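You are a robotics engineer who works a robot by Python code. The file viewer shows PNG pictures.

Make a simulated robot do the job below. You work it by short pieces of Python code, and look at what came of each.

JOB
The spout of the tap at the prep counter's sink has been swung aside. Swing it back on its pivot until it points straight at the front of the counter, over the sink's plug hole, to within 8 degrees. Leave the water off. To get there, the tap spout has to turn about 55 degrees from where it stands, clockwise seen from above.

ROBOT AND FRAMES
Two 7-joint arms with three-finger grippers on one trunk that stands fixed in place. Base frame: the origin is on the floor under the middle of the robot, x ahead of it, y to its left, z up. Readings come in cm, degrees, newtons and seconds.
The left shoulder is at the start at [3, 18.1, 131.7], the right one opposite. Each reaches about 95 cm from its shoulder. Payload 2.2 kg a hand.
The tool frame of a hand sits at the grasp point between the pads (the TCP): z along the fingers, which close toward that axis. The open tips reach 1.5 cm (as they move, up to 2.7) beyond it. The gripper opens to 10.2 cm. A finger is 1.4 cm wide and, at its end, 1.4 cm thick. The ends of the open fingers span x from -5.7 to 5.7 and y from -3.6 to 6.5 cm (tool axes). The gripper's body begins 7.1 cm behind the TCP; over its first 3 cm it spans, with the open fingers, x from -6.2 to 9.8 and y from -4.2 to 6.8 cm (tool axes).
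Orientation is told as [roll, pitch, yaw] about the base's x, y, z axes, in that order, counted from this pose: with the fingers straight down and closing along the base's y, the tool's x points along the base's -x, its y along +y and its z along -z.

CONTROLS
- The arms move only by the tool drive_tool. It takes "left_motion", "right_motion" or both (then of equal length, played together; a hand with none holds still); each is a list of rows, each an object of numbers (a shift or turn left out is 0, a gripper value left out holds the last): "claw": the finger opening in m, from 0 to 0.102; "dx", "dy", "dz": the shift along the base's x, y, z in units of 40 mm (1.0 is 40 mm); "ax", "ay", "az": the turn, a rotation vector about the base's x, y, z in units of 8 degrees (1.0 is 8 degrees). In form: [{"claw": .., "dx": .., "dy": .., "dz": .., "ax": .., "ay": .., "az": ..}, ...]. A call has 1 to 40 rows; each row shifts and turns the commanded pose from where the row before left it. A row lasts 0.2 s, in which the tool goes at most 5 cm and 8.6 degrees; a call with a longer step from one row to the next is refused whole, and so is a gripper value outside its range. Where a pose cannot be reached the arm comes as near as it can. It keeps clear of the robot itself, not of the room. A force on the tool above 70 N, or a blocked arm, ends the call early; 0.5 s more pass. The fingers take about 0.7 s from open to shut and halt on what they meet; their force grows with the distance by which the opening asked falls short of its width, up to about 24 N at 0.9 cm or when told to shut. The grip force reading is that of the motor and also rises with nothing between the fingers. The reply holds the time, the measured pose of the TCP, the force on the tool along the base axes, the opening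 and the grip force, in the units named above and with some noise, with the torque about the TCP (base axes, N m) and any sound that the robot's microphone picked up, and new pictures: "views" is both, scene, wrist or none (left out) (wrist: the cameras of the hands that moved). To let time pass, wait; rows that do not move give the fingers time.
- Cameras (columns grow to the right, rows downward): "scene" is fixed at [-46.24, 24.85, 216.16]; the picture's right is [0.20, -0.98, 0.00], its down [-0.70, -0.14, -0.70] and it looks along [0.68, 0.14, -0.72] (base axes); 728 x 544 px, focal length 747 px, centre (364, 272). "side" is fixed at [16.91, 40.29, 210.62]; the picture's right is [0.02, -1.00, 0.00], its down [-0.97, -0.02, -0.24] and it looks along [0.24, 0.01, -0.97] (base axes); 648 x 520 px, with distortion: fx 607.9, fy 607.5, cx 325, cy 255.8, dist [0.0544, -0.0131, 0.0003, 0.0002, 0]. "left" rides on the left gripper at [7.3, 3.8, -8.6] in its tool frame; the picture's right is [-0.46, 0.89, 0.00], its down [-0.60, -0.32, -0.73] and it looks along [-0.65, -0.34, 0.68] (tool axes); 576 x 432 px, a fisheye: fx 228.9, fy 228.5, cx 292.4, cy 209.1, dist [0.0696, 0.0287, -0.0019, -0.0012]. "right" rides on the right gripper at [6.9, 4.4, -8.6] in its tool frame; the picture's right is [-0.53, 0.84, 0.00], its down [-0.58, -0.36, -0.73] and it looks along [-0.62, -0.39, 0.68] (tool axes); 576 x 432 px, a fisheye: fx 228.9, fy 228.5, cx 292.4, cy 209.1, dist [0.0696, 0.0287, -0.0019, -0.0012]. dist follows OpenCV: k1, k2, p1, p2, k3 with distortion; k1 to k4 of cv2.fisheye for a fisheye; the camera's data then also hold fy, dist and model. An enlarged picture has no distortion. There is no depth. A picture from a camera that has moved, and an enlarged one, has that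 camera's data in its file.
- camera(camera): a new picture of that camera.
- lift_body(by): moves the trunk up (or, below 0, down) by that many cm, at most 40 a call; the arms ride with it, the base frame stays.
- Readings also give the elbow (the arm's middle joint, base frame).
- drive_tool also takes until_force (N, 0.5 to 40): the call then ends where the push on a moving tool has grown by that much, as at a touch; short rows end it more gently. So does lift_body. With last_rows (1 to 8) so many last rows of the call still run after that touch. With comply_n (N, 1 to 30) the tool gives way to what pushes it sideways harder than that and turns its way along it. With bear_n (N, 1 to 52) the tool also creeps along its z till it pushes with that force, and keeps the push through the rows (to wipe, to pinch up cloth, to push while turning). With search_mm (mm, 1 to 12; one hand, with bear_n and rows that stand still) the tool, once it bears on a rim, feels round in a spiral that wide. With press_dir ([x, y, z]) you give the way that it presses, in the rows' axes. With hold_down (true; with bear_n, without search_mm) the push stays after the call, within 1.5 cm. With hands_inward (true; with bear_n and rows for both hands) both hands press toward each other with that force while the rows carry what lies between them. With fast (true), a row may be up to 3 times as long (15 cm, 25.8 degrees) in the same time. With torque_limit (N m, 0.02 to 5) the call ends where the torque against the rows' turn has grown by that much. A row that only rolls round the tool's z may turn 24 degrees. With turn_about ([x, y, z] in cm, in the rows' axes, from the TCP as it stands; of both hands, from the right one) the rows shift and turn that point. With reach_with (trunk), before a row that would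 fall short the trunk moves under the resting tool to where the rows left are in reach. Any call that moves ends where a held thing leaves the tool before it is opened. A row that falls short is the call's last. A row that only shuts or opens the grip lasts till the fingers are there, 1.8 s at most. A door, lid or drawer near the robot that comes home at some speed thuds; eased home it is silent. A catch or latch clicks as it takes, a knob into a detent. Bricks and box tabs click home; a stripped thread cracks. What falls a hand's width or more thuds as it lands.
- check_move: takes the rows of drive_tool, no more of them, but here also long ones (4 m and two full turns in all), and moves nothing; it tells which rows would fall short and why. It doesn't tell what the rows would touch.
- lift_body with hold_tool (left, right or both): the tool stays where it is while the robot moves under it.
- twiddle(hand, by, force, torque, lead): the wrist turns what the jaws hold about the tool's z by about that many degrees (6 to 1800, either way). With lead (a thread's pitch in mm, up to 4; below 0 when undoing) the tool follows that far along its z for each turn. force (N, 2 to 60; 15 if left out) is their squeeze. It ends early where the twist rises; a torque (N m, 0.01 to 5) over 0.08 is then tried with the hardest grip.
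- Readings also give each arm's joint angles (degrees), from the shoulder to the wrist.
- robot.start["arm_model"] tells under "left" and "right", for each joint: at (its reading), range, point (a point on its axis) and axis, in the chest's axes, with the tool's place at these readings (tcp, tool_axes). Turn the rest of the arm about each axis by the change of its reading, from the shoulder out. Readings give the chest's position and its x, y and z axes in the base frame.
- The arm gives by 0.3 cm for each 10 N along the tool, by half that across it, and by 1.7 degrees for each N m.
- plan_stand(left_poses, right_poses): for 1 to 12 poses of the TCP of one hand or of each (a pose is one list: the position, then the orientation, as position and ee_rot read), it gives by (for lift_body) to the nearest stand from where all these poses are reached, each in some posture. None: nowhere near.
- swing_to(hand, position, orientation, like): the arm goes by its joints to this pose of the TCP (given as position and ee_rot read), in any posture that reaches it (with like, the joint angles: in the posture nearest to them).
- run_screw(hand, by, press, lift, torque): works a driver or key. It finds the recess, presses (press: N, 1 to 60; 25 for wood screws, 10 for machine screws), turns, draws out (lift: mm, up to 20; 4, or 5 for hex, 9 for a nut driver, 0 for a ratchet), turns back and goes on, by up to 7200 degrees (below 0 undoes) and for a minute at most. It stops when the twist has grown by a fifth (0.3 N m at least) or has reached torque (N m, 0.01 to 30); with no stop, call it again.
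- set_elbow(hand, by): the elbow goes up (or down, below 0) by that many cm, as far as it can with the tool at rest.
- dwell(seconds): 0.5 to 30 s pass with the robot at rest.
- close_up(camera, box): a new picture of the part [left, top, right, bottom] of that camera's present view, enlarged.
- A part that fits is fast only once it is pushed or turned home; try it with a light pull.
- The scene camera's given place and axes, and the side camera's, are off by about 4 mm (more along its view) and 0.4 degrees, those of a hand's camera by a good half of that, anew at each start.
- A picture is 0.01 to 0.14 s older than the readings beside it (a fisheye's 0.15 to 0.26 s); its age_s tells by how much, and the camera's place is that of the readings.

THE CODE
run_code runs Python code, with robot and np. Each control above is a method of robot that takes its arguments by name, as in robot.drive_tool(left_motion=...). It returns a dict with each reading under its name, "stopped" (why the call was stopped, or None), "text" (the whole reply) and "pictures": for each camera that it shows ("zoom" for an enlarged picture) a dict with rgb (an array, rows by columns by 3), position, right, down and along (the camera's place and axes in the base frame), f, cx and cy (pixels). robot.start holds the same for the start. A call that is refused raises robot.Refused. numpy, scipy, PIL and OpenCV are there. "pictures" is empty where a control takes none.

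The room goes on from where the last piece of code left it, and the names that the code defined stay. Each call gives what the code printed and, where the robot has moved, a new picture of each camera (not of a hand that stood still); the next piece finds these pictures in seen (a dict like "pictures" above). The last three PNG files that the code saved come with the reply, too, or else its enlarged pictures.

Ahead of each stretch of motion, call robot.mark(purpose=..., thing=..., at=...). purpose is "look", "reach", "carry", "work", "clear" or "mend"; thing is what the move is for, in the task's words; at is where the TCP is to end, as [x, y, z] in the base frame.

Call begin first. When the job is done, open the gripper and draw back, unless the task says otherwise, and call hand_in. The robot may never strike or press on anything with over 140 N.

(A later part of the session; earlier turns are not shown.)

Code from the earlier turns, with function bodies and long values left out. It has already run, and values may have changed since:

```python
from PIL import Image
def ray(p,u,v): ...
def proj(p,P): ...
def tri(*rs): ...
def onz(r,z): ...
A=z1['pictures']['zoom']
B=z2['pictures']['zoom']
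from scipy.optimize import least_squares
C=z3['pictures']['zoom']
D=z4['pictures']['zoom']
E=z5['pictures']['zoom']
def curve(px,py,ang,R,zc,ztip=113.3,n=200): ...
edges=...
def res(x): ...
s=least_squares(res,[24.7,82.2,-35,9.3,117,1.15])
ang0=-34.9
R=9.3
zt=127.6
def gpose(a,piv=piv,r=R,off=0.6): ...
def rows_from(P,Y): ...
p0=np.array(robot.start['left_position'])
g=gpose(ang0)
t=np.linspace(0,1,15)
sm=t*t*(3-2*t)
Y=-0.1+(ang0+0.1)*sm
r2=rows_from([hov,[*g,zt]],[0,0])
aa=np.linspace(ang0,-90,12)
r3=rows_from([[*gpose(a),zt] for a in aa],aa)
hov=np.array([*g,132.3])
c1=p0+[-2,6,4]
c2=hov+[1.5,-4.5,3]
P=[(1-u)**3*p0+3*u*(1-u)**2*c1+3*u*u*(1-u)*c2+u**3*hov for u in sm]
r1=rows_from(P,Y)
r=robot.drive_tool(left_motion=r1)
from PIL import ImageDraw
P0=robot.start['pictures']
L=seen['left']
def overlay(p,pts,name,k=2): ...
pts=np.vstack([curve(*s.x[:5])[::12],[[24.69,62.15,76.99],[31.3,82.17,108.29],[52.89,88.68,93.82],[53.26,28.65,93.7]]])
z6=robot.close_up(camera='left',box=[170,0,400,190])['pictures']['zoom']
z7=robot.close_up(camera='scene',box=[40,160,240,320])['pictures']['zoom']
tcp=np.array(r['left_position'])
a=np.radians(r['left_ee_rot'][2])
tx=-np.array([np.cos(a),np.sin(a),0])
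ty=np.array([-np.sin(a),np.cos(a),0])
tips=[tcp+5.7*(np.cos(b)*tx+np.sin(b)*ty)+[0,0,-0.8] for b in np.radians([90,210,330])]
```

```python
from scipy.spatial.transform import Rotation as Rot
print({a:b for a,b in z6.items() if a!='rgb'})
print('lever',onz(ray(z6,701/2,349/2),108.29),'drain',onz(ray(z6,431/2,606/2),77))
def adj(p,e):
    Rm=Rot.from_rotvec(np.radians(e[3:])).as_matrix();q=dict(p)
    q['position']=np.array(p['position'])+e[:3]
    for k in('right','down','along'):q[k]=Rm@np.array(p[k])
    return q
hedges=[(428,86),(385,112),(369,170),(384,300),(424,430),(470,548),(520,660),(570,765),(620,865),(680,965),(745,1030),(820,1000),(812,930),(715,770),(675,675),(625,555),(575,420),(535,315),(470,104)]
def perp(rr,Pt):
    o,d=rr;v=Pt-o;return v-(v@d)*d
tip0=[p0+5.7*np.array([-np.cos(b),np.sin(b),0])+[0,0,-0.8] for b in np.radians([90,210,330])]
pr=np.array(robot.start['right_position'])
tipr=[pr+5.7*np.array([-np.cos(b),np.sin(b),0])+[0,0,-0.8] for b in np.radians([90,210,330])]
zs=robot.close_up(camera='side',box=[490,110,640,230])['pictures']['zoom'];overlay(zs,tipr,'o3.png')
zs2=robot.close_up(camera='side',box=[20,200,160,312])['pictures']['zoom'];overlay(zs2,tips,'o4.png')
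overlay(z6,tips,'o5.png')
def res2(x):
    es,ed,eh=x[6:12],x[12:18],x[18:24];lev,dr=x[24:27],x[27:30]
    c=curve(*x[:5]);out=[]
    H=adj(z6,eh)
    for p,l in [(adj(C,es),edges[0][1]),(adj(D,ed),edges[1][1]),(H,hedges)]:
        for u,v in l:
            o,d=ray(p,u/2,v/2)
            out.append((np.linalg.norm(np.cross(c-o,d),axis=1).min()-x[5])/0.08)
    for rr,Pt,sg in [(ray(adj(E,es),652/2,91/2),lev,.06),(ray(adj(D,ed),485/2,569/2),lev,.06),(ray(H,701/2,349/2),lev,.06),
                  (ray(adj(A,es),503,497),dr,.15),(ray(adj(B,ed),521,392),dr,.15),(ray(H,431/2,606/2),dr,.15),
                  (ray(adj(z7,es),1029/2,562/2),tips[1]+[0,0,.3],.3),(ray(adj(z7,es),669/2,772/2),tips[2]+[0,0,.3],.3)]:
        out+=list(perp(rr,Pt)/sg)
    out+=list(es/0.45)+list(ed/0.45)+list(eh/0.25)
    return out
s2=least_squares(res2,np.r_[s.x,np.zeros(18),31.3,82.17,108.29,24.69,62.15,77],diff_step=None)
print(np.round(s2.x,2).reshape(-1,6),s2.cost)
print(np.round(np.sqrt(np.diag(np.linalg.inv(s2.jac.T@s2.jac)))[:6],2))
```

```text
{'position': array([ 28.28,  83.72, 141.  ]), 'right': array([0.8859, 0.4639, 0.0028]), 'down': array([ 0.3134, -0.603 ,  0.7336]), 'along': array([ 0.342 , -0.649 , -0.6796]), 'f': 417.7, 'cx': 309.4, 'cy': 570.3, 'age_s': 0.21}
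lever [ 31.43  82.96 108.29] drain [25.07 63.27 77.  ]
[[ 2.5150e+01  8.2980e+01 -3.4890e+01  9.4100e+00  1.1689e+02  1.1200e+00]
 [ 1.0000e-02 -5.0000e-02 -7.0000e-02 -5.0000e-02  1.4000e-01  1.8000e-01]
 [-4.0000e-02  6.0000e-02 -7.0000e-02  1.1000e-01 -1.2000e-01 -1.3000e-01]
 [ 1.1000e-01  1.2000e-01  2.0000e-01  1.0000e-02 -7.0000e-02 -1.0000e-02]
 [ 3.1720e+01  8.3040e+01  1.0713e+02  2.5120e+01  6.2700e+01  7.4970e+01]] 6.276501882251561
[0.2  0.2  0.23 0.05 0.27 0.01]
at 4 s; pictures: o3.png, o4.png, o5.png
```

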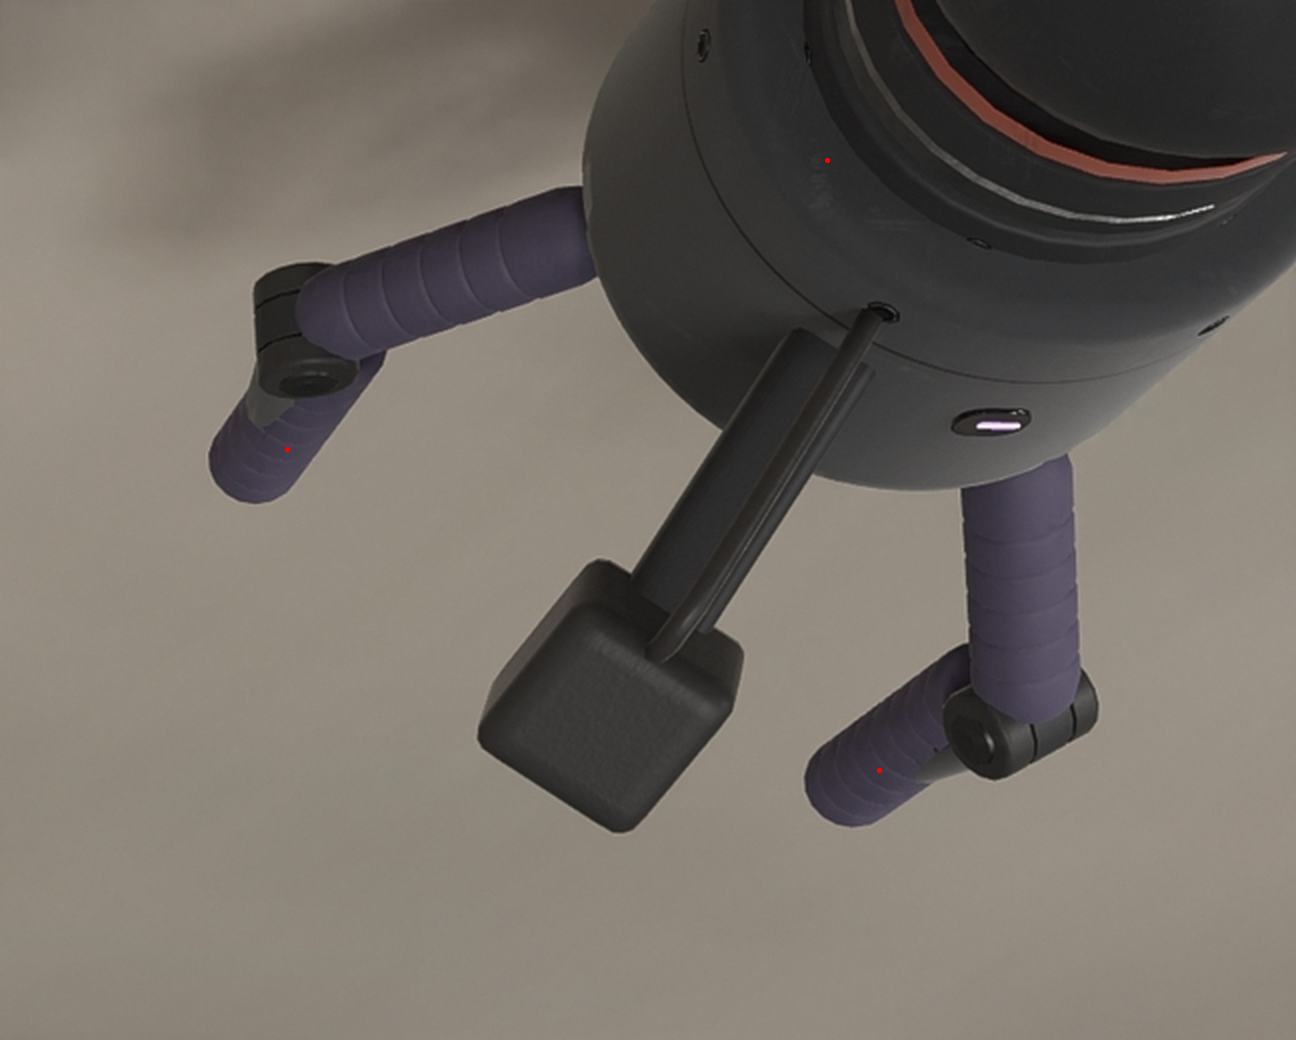

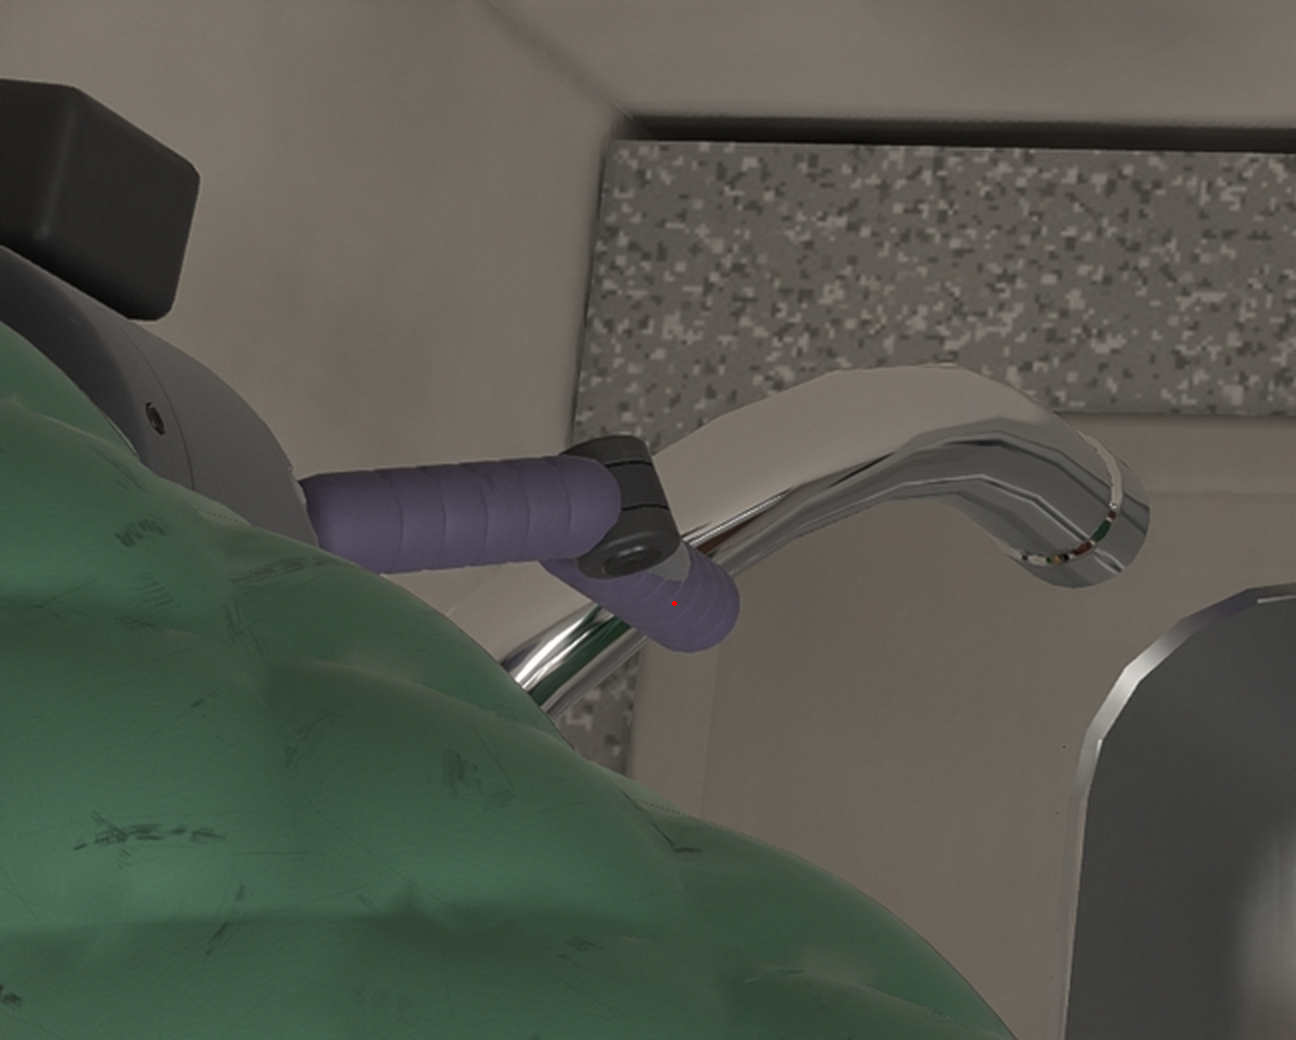

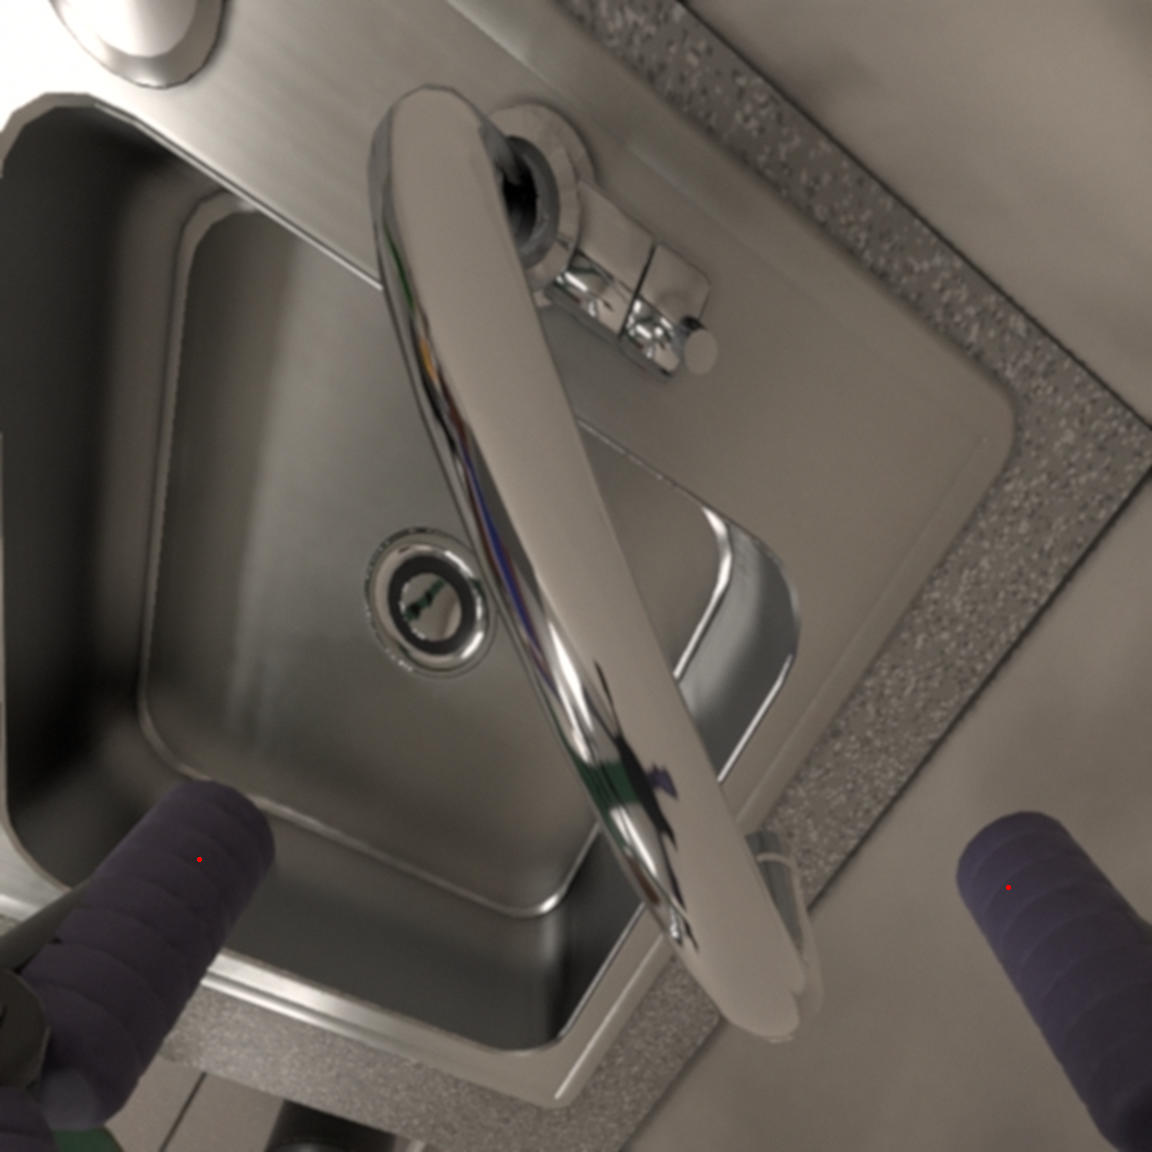

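```python
piv=np.array([25.12,82.94]);R=9.4;zt=126.0
g=gpose(ang0,piv,R)
pc=np.array(r['left_position']);yc=r['left_ee_rot'][2]
t=np.linspace(0,1,7);sm=t*t*(3-2*t);sx=np.minimum(1,sm*1.5)
P=[[*(pc[:2]+(g-pc[:2])*a),pc[2]+(zt-pc[2])*b] for a,b in zip(sx,sm)]
rows=rows_from(P,yc+(ang0-yc)*sx)
rows[-2]['claw']=0.085;rows[-1]['claw']=0.065
rows+=[dict(claw=0.045),dict(claw=0.028),dict()]
robot.mark(purpose='reach',thing='tap spout',at=[float(g[0]),float(g[1]),zt])
r=robot.drive_tool(left_motion=rows)
print(g,r['text'])
```

```text
[32.48614011 77.06973766] t: 7.2
left_position: [32.63, 76.87, 125.89]
left_ee_rot: [-0.2, 0.3, -34.9]
left_force: [-0.1, -0.3, -0.5]
left_mean force: [-1.42, -0.52, -0.09]
left_ft_torque: [0.01, 0.08, 0.13]
left_finger_gap: 3.18
left_finger_force: 14.2
left_joint angles: [59.0, 33.8, -5.1, 57.0, -10.7, 77.1, -93.0]
left_elbow: [14.84, 46.63, 153.21]
right_position: [48.53, 9.46, 136.47]
right_ee_rot: [-0.1, 0.1, 0.0]
right_force: [-0.1, 0.5, -0.6]
right_mean force: [0.49, -0.21, -0.09]
right_ft_torque: [-0.02, -0.04, 0.0]
right_finger_gap: 9.97
right_finger_force: 0.0
right_joint angles: [-37.7, 32.7, 4.4, 78.3, -16.1, 77.6, 42.9]
right_elbow: [22.51, -14.19, 163.35]
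left joints allow a turn about the tool's z of: [70.0, -260.0]
trunk travel left (down, up): [-40.1, 13.9]
chest position: [0.25, 0.4, 131.56]
chest axes: [[1.0, 0.0001, -0.0024], [-0.0001, 1.0, -0.0026], [0.0024, 0.0026, 1.0]]
at 7 s; pictures: scene, left, side
```

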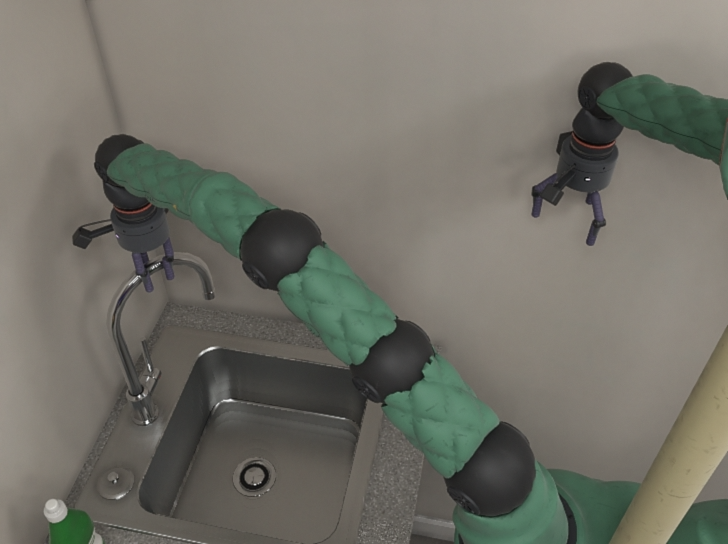

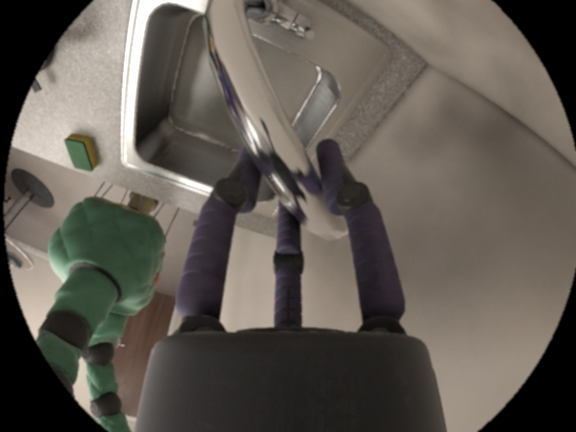

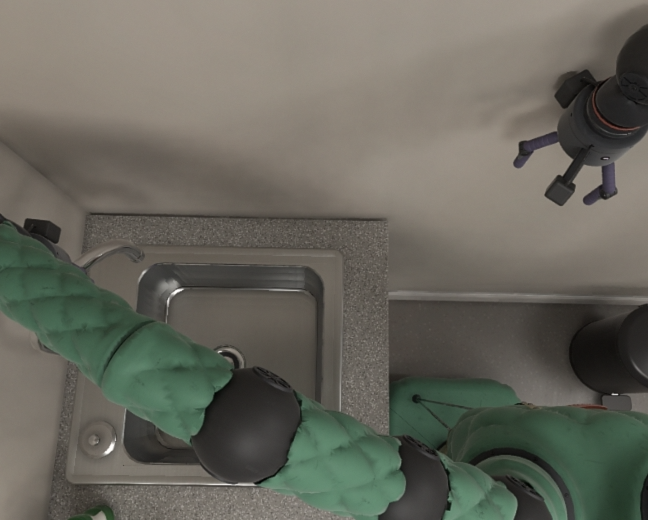

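```python
pc=np.array(r['left_position'])
w=np.array([.3,.6,.85]+[1]*16+[.85,.6,.3]);w/=w.sum()
rows=[dict(az=float(-55.2*k/8)) for k in w]
end=np.r_[piv,0]+Rot.from_euler('z',-55.2,degrees=True).apply(pc-np.r_[piv,0])
robot.mark(purpose='work',thing='tap spout',at=[float(v) for v in end])
r=robot.drive_tool(left_motion=rows,turn_about=[float(piv[0]-pc[0]),float(piv[1]-pc[1]),0],until_force=25)
print(end,r['stopped'],r['text'])
es,ed,eh=s2.x[6:12],s2.x[12:18],s2.x[18:24]
z8=robot.close_up(camera='scene',box=[70,260,300,510])['pictures']['zoom']
def mdl(a): return curve(s2.x[0],s2.x[1],a,s2.x[3],s2.x[4],ztip=112.1)
overlay(adj(z8,es),np.vstack([mdl(-90)[::12],mdl(-82)[-1:],mdl(-98)[-1:]]),'o6.png')
```

```text
[ 24.42168319  73.30893808 125.89      ] None t: 12.2
left_position: [24.42, 73.28, 125.93]
left_ee_rot: [-0.2, 0.1, -90.1]
left_force: [-0.2, -2.9, 1.0]
left_ft_torque: [0.02, 0.21, 0.07]
left_finger_gap: 3.18
left_finger_force: 13.8
left_joint angles: [65.1, 18.4, -0.1, 76.6, -9.1, 66.9, -153.0]
left_elbow: [9.39, 42.67, 159.24]
right_position: [48.56, 9.44, 136.46]
right_ee_rot: [-0.1, 0.1, -0.1]
right_force: [0.1, 0.5, 0.1]
right_ft_torque: [0.0, 0.04, 0.01]
right_finger_gap: 9.97
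right_finger_force: 0.0
right_joint angles: [-37.7, 32.8, 4.4, 78.2, -16.1, 77.7, 43.0]
right_elbow: [22.32, -13.66, 163.53]
left joints allow a turn about the tool's z of: [20.0, -320.0]
trunk travel left (down, up): [-40.1, 13.9]
chest position: [0.26, 0.36, 131.65]
chest axes: [[1.0, 0.0, -0.0024], [0.0, 1.0, -0.002], [0.0024, 0.002, 1.0]]
at 12 s; pictures: scene, left, side, o6.png
```

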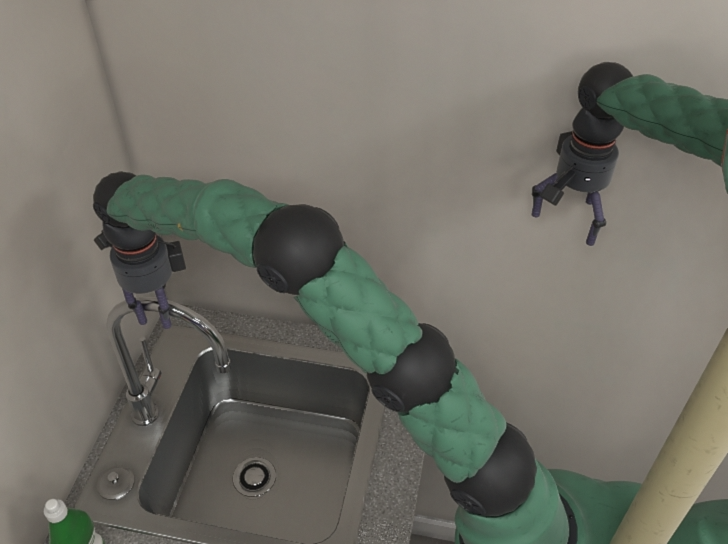

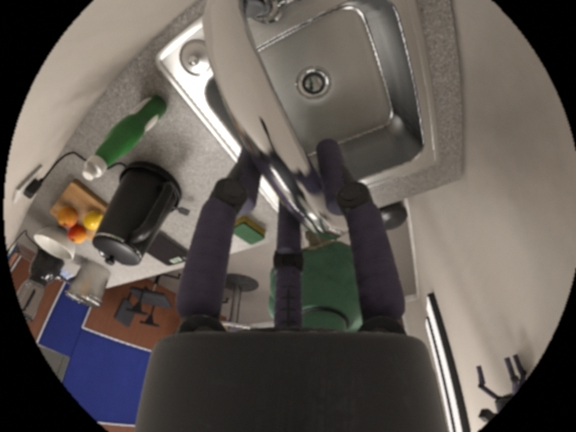

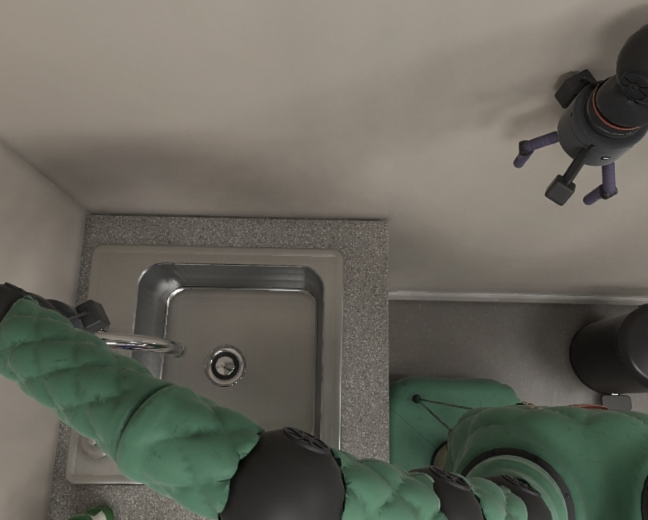

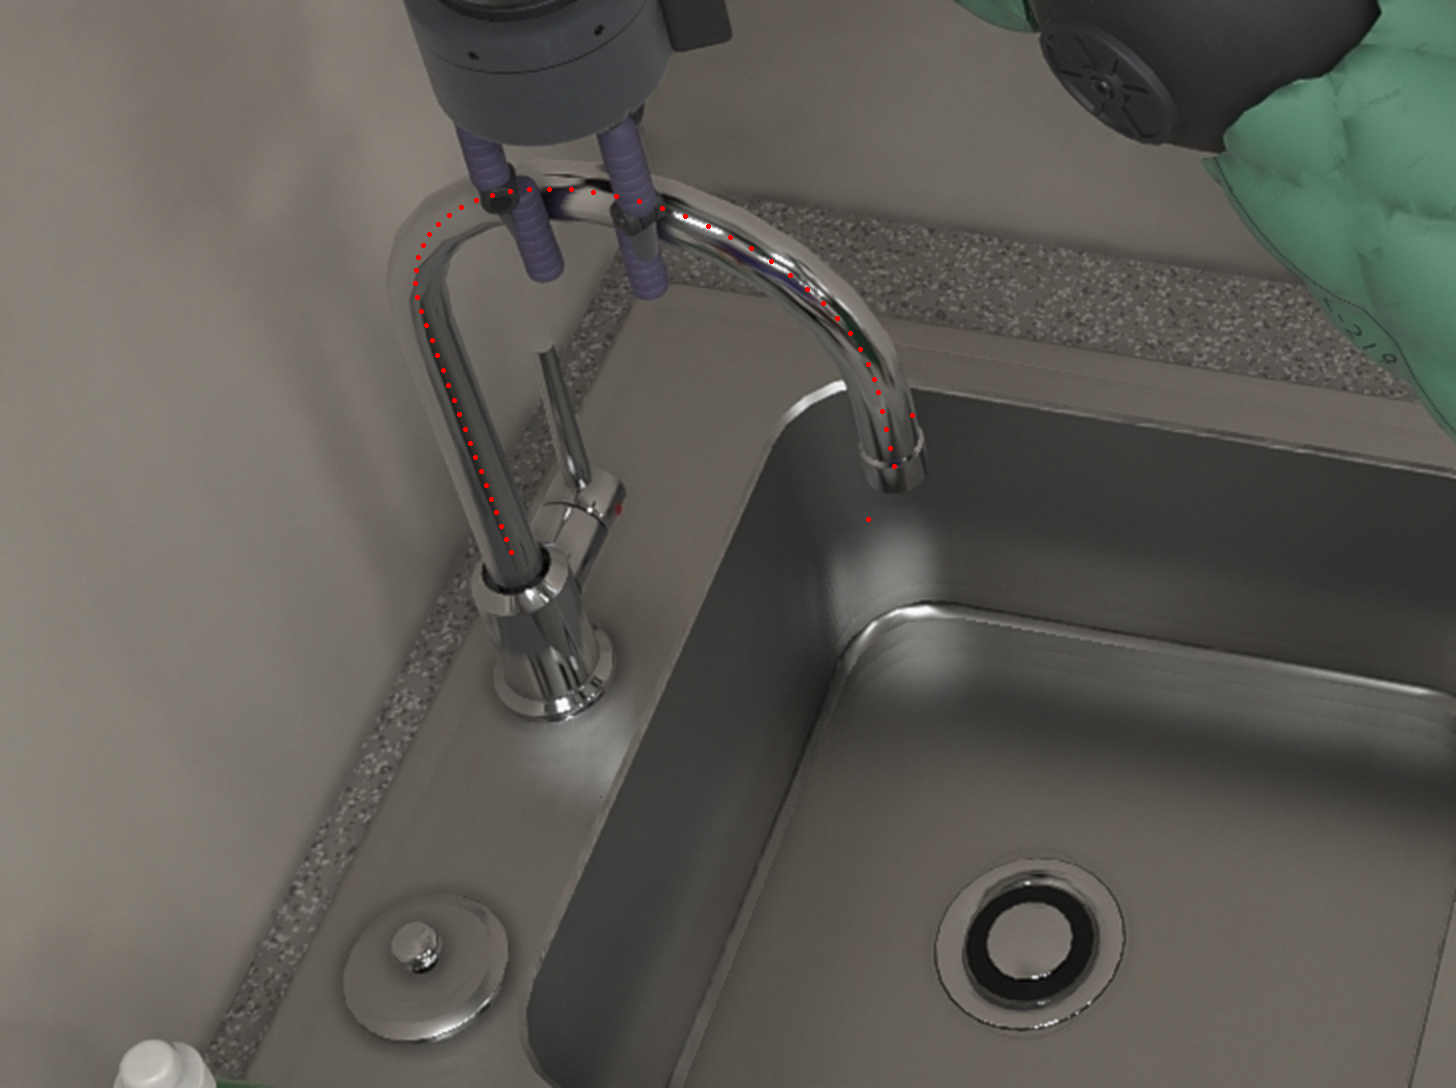

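```python
pc=np.array(r['left_position']);e=pc+[1.5,-15,12]
c1=pc+[0,0,9];c2=pc+[0,-3,12]
t=np.linspace(0,1,12);sm=t*t*(3-2*t)
P=[(1-u)**3*pc+3*u*(1-u)**2*c1+3*u*u*(1-u)*c2+u**3*e for u in sm]
rows=[dict(claw=0.09)]+rows_from(P,np.zeros(12))
ck=robot.check_move(left_motion=rows)['text'];print(ck)
if 'every row is in reach' in ck:
    robot.mark(purpose='clear',thing='tap spout',at=[float(v) for v in e])
    r=robot.drive_tool(left_motion=rows);print(r['stopped'],r['text'])
    z8=robot.close_up(camera='scene',box=[70,260,300,510])['pictures']['zoom']
    overlay(adj(z8,es),np.vstack([mdl(-90)[::12],mdl(-82)[-1:],mdl(-98)[-1:],s2.x[24:27]]),'o6.png')
```

```text
every row is in reach
None t: 15.8
left_position: [25.88, 58.25, 137.98]
left_ee_rot: [-0.3, 0.1, -90.1]
left_force: [-0.1, 0.2, -0.6]
left_ft_torque: [0.06, 0.0, -0.03]
left_finger_gap: 8.8
left_finger_force: 0.1
left_joint angles: [50.4, -4.3, 0.0, 94.6, -13.4, 74.5, -138.7]
left_elbow: [3.58, 31.79, 166.94]
right_position: [48.55, 9.48, 136.46]
right_ee_rot: [-0.1, 0.1, 0.0]
right_force: [-0.6, -0.5, 0.6]
right_ft_torque: [0.0, 0.01, -0.04]
right_finger_gap: 9.97
right_finger_force: 0.1
right_joint angles: [-37.8, 32.9, 4.4, 78.1, -16.1, 77.7, 43.0]
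right_elbow: [22.17, -13.65, 163.46]
left joints allow a turn about the tool's z of: [30.0, -310.0]
trunk travel left (down, up): [-40.1, 13.9]
chest position: [0.23, 0.34, 131.64]
chest axes: [[1.0, 0.0, -0.0022], [0.0, 1.0, -0.0019], [0.0022, 0.0019, 1.0]]
at 16 s; pictures: scene, left, side, o6.png
```

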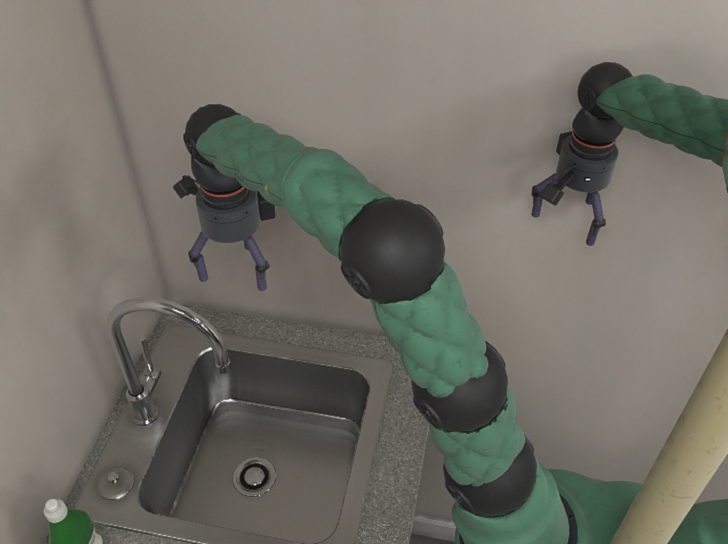

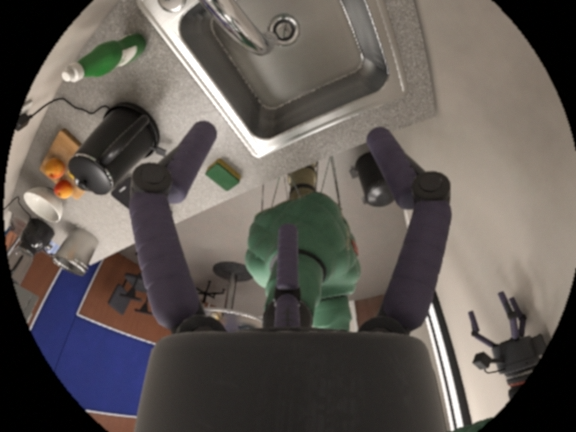

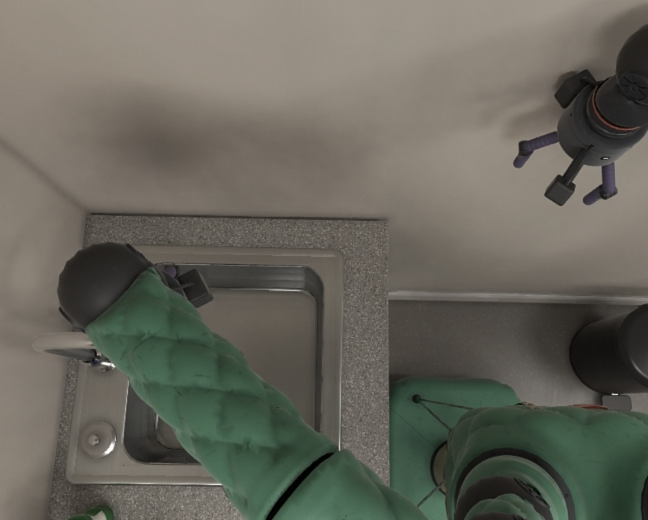

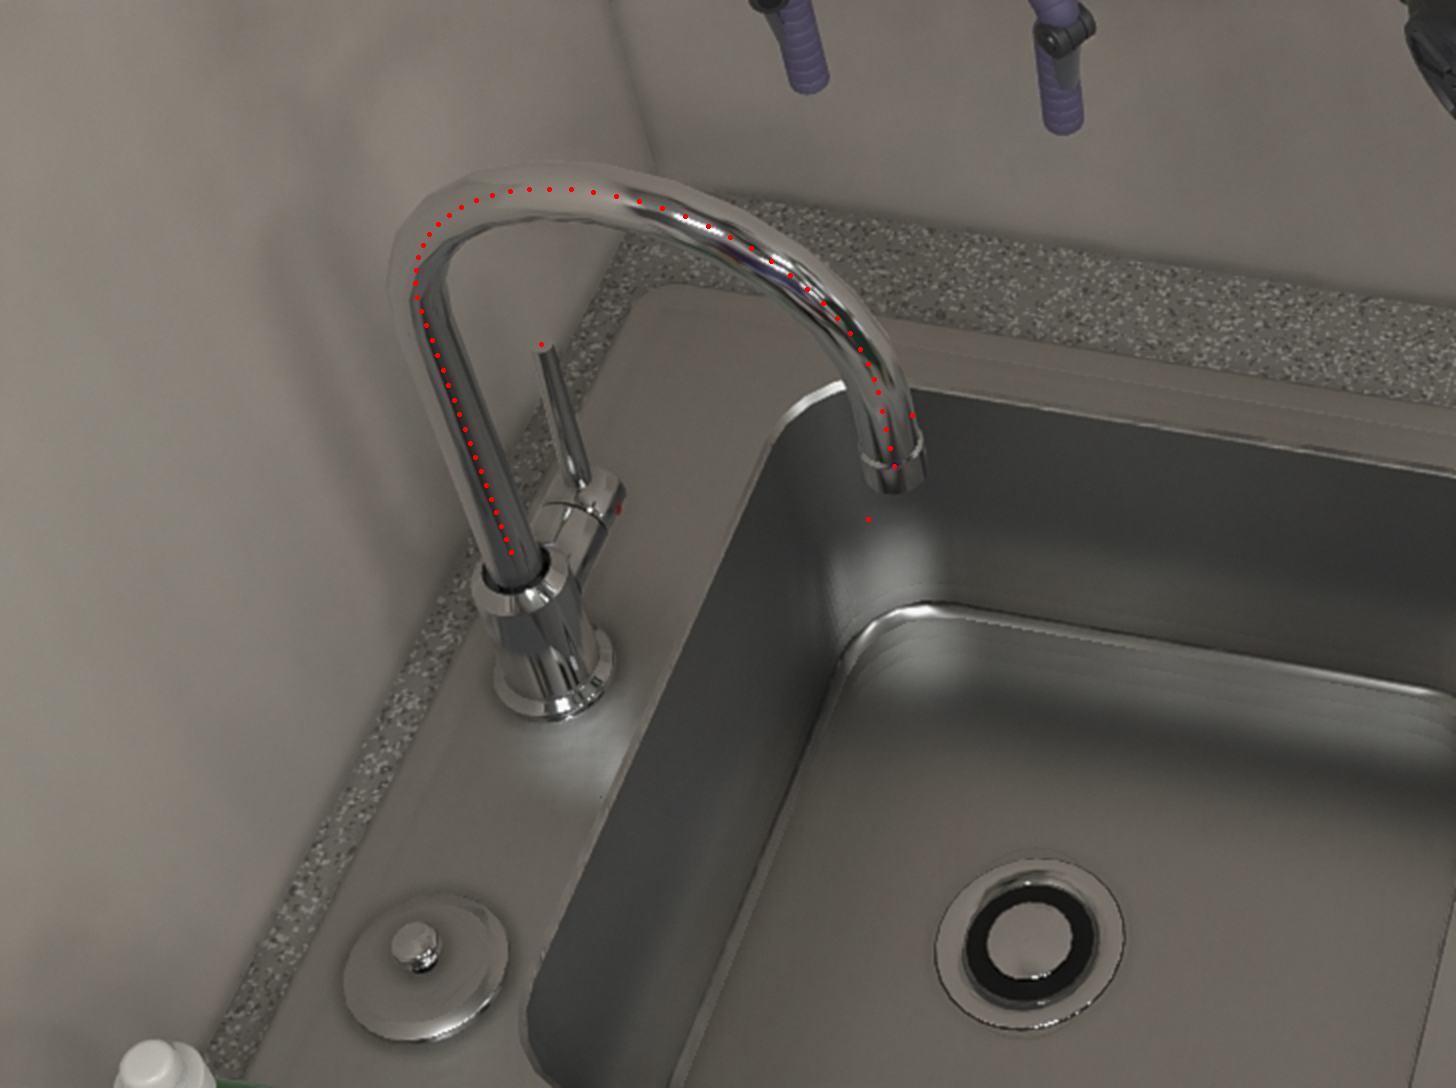

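Request:
hand_in()

```text
Handed in.
```

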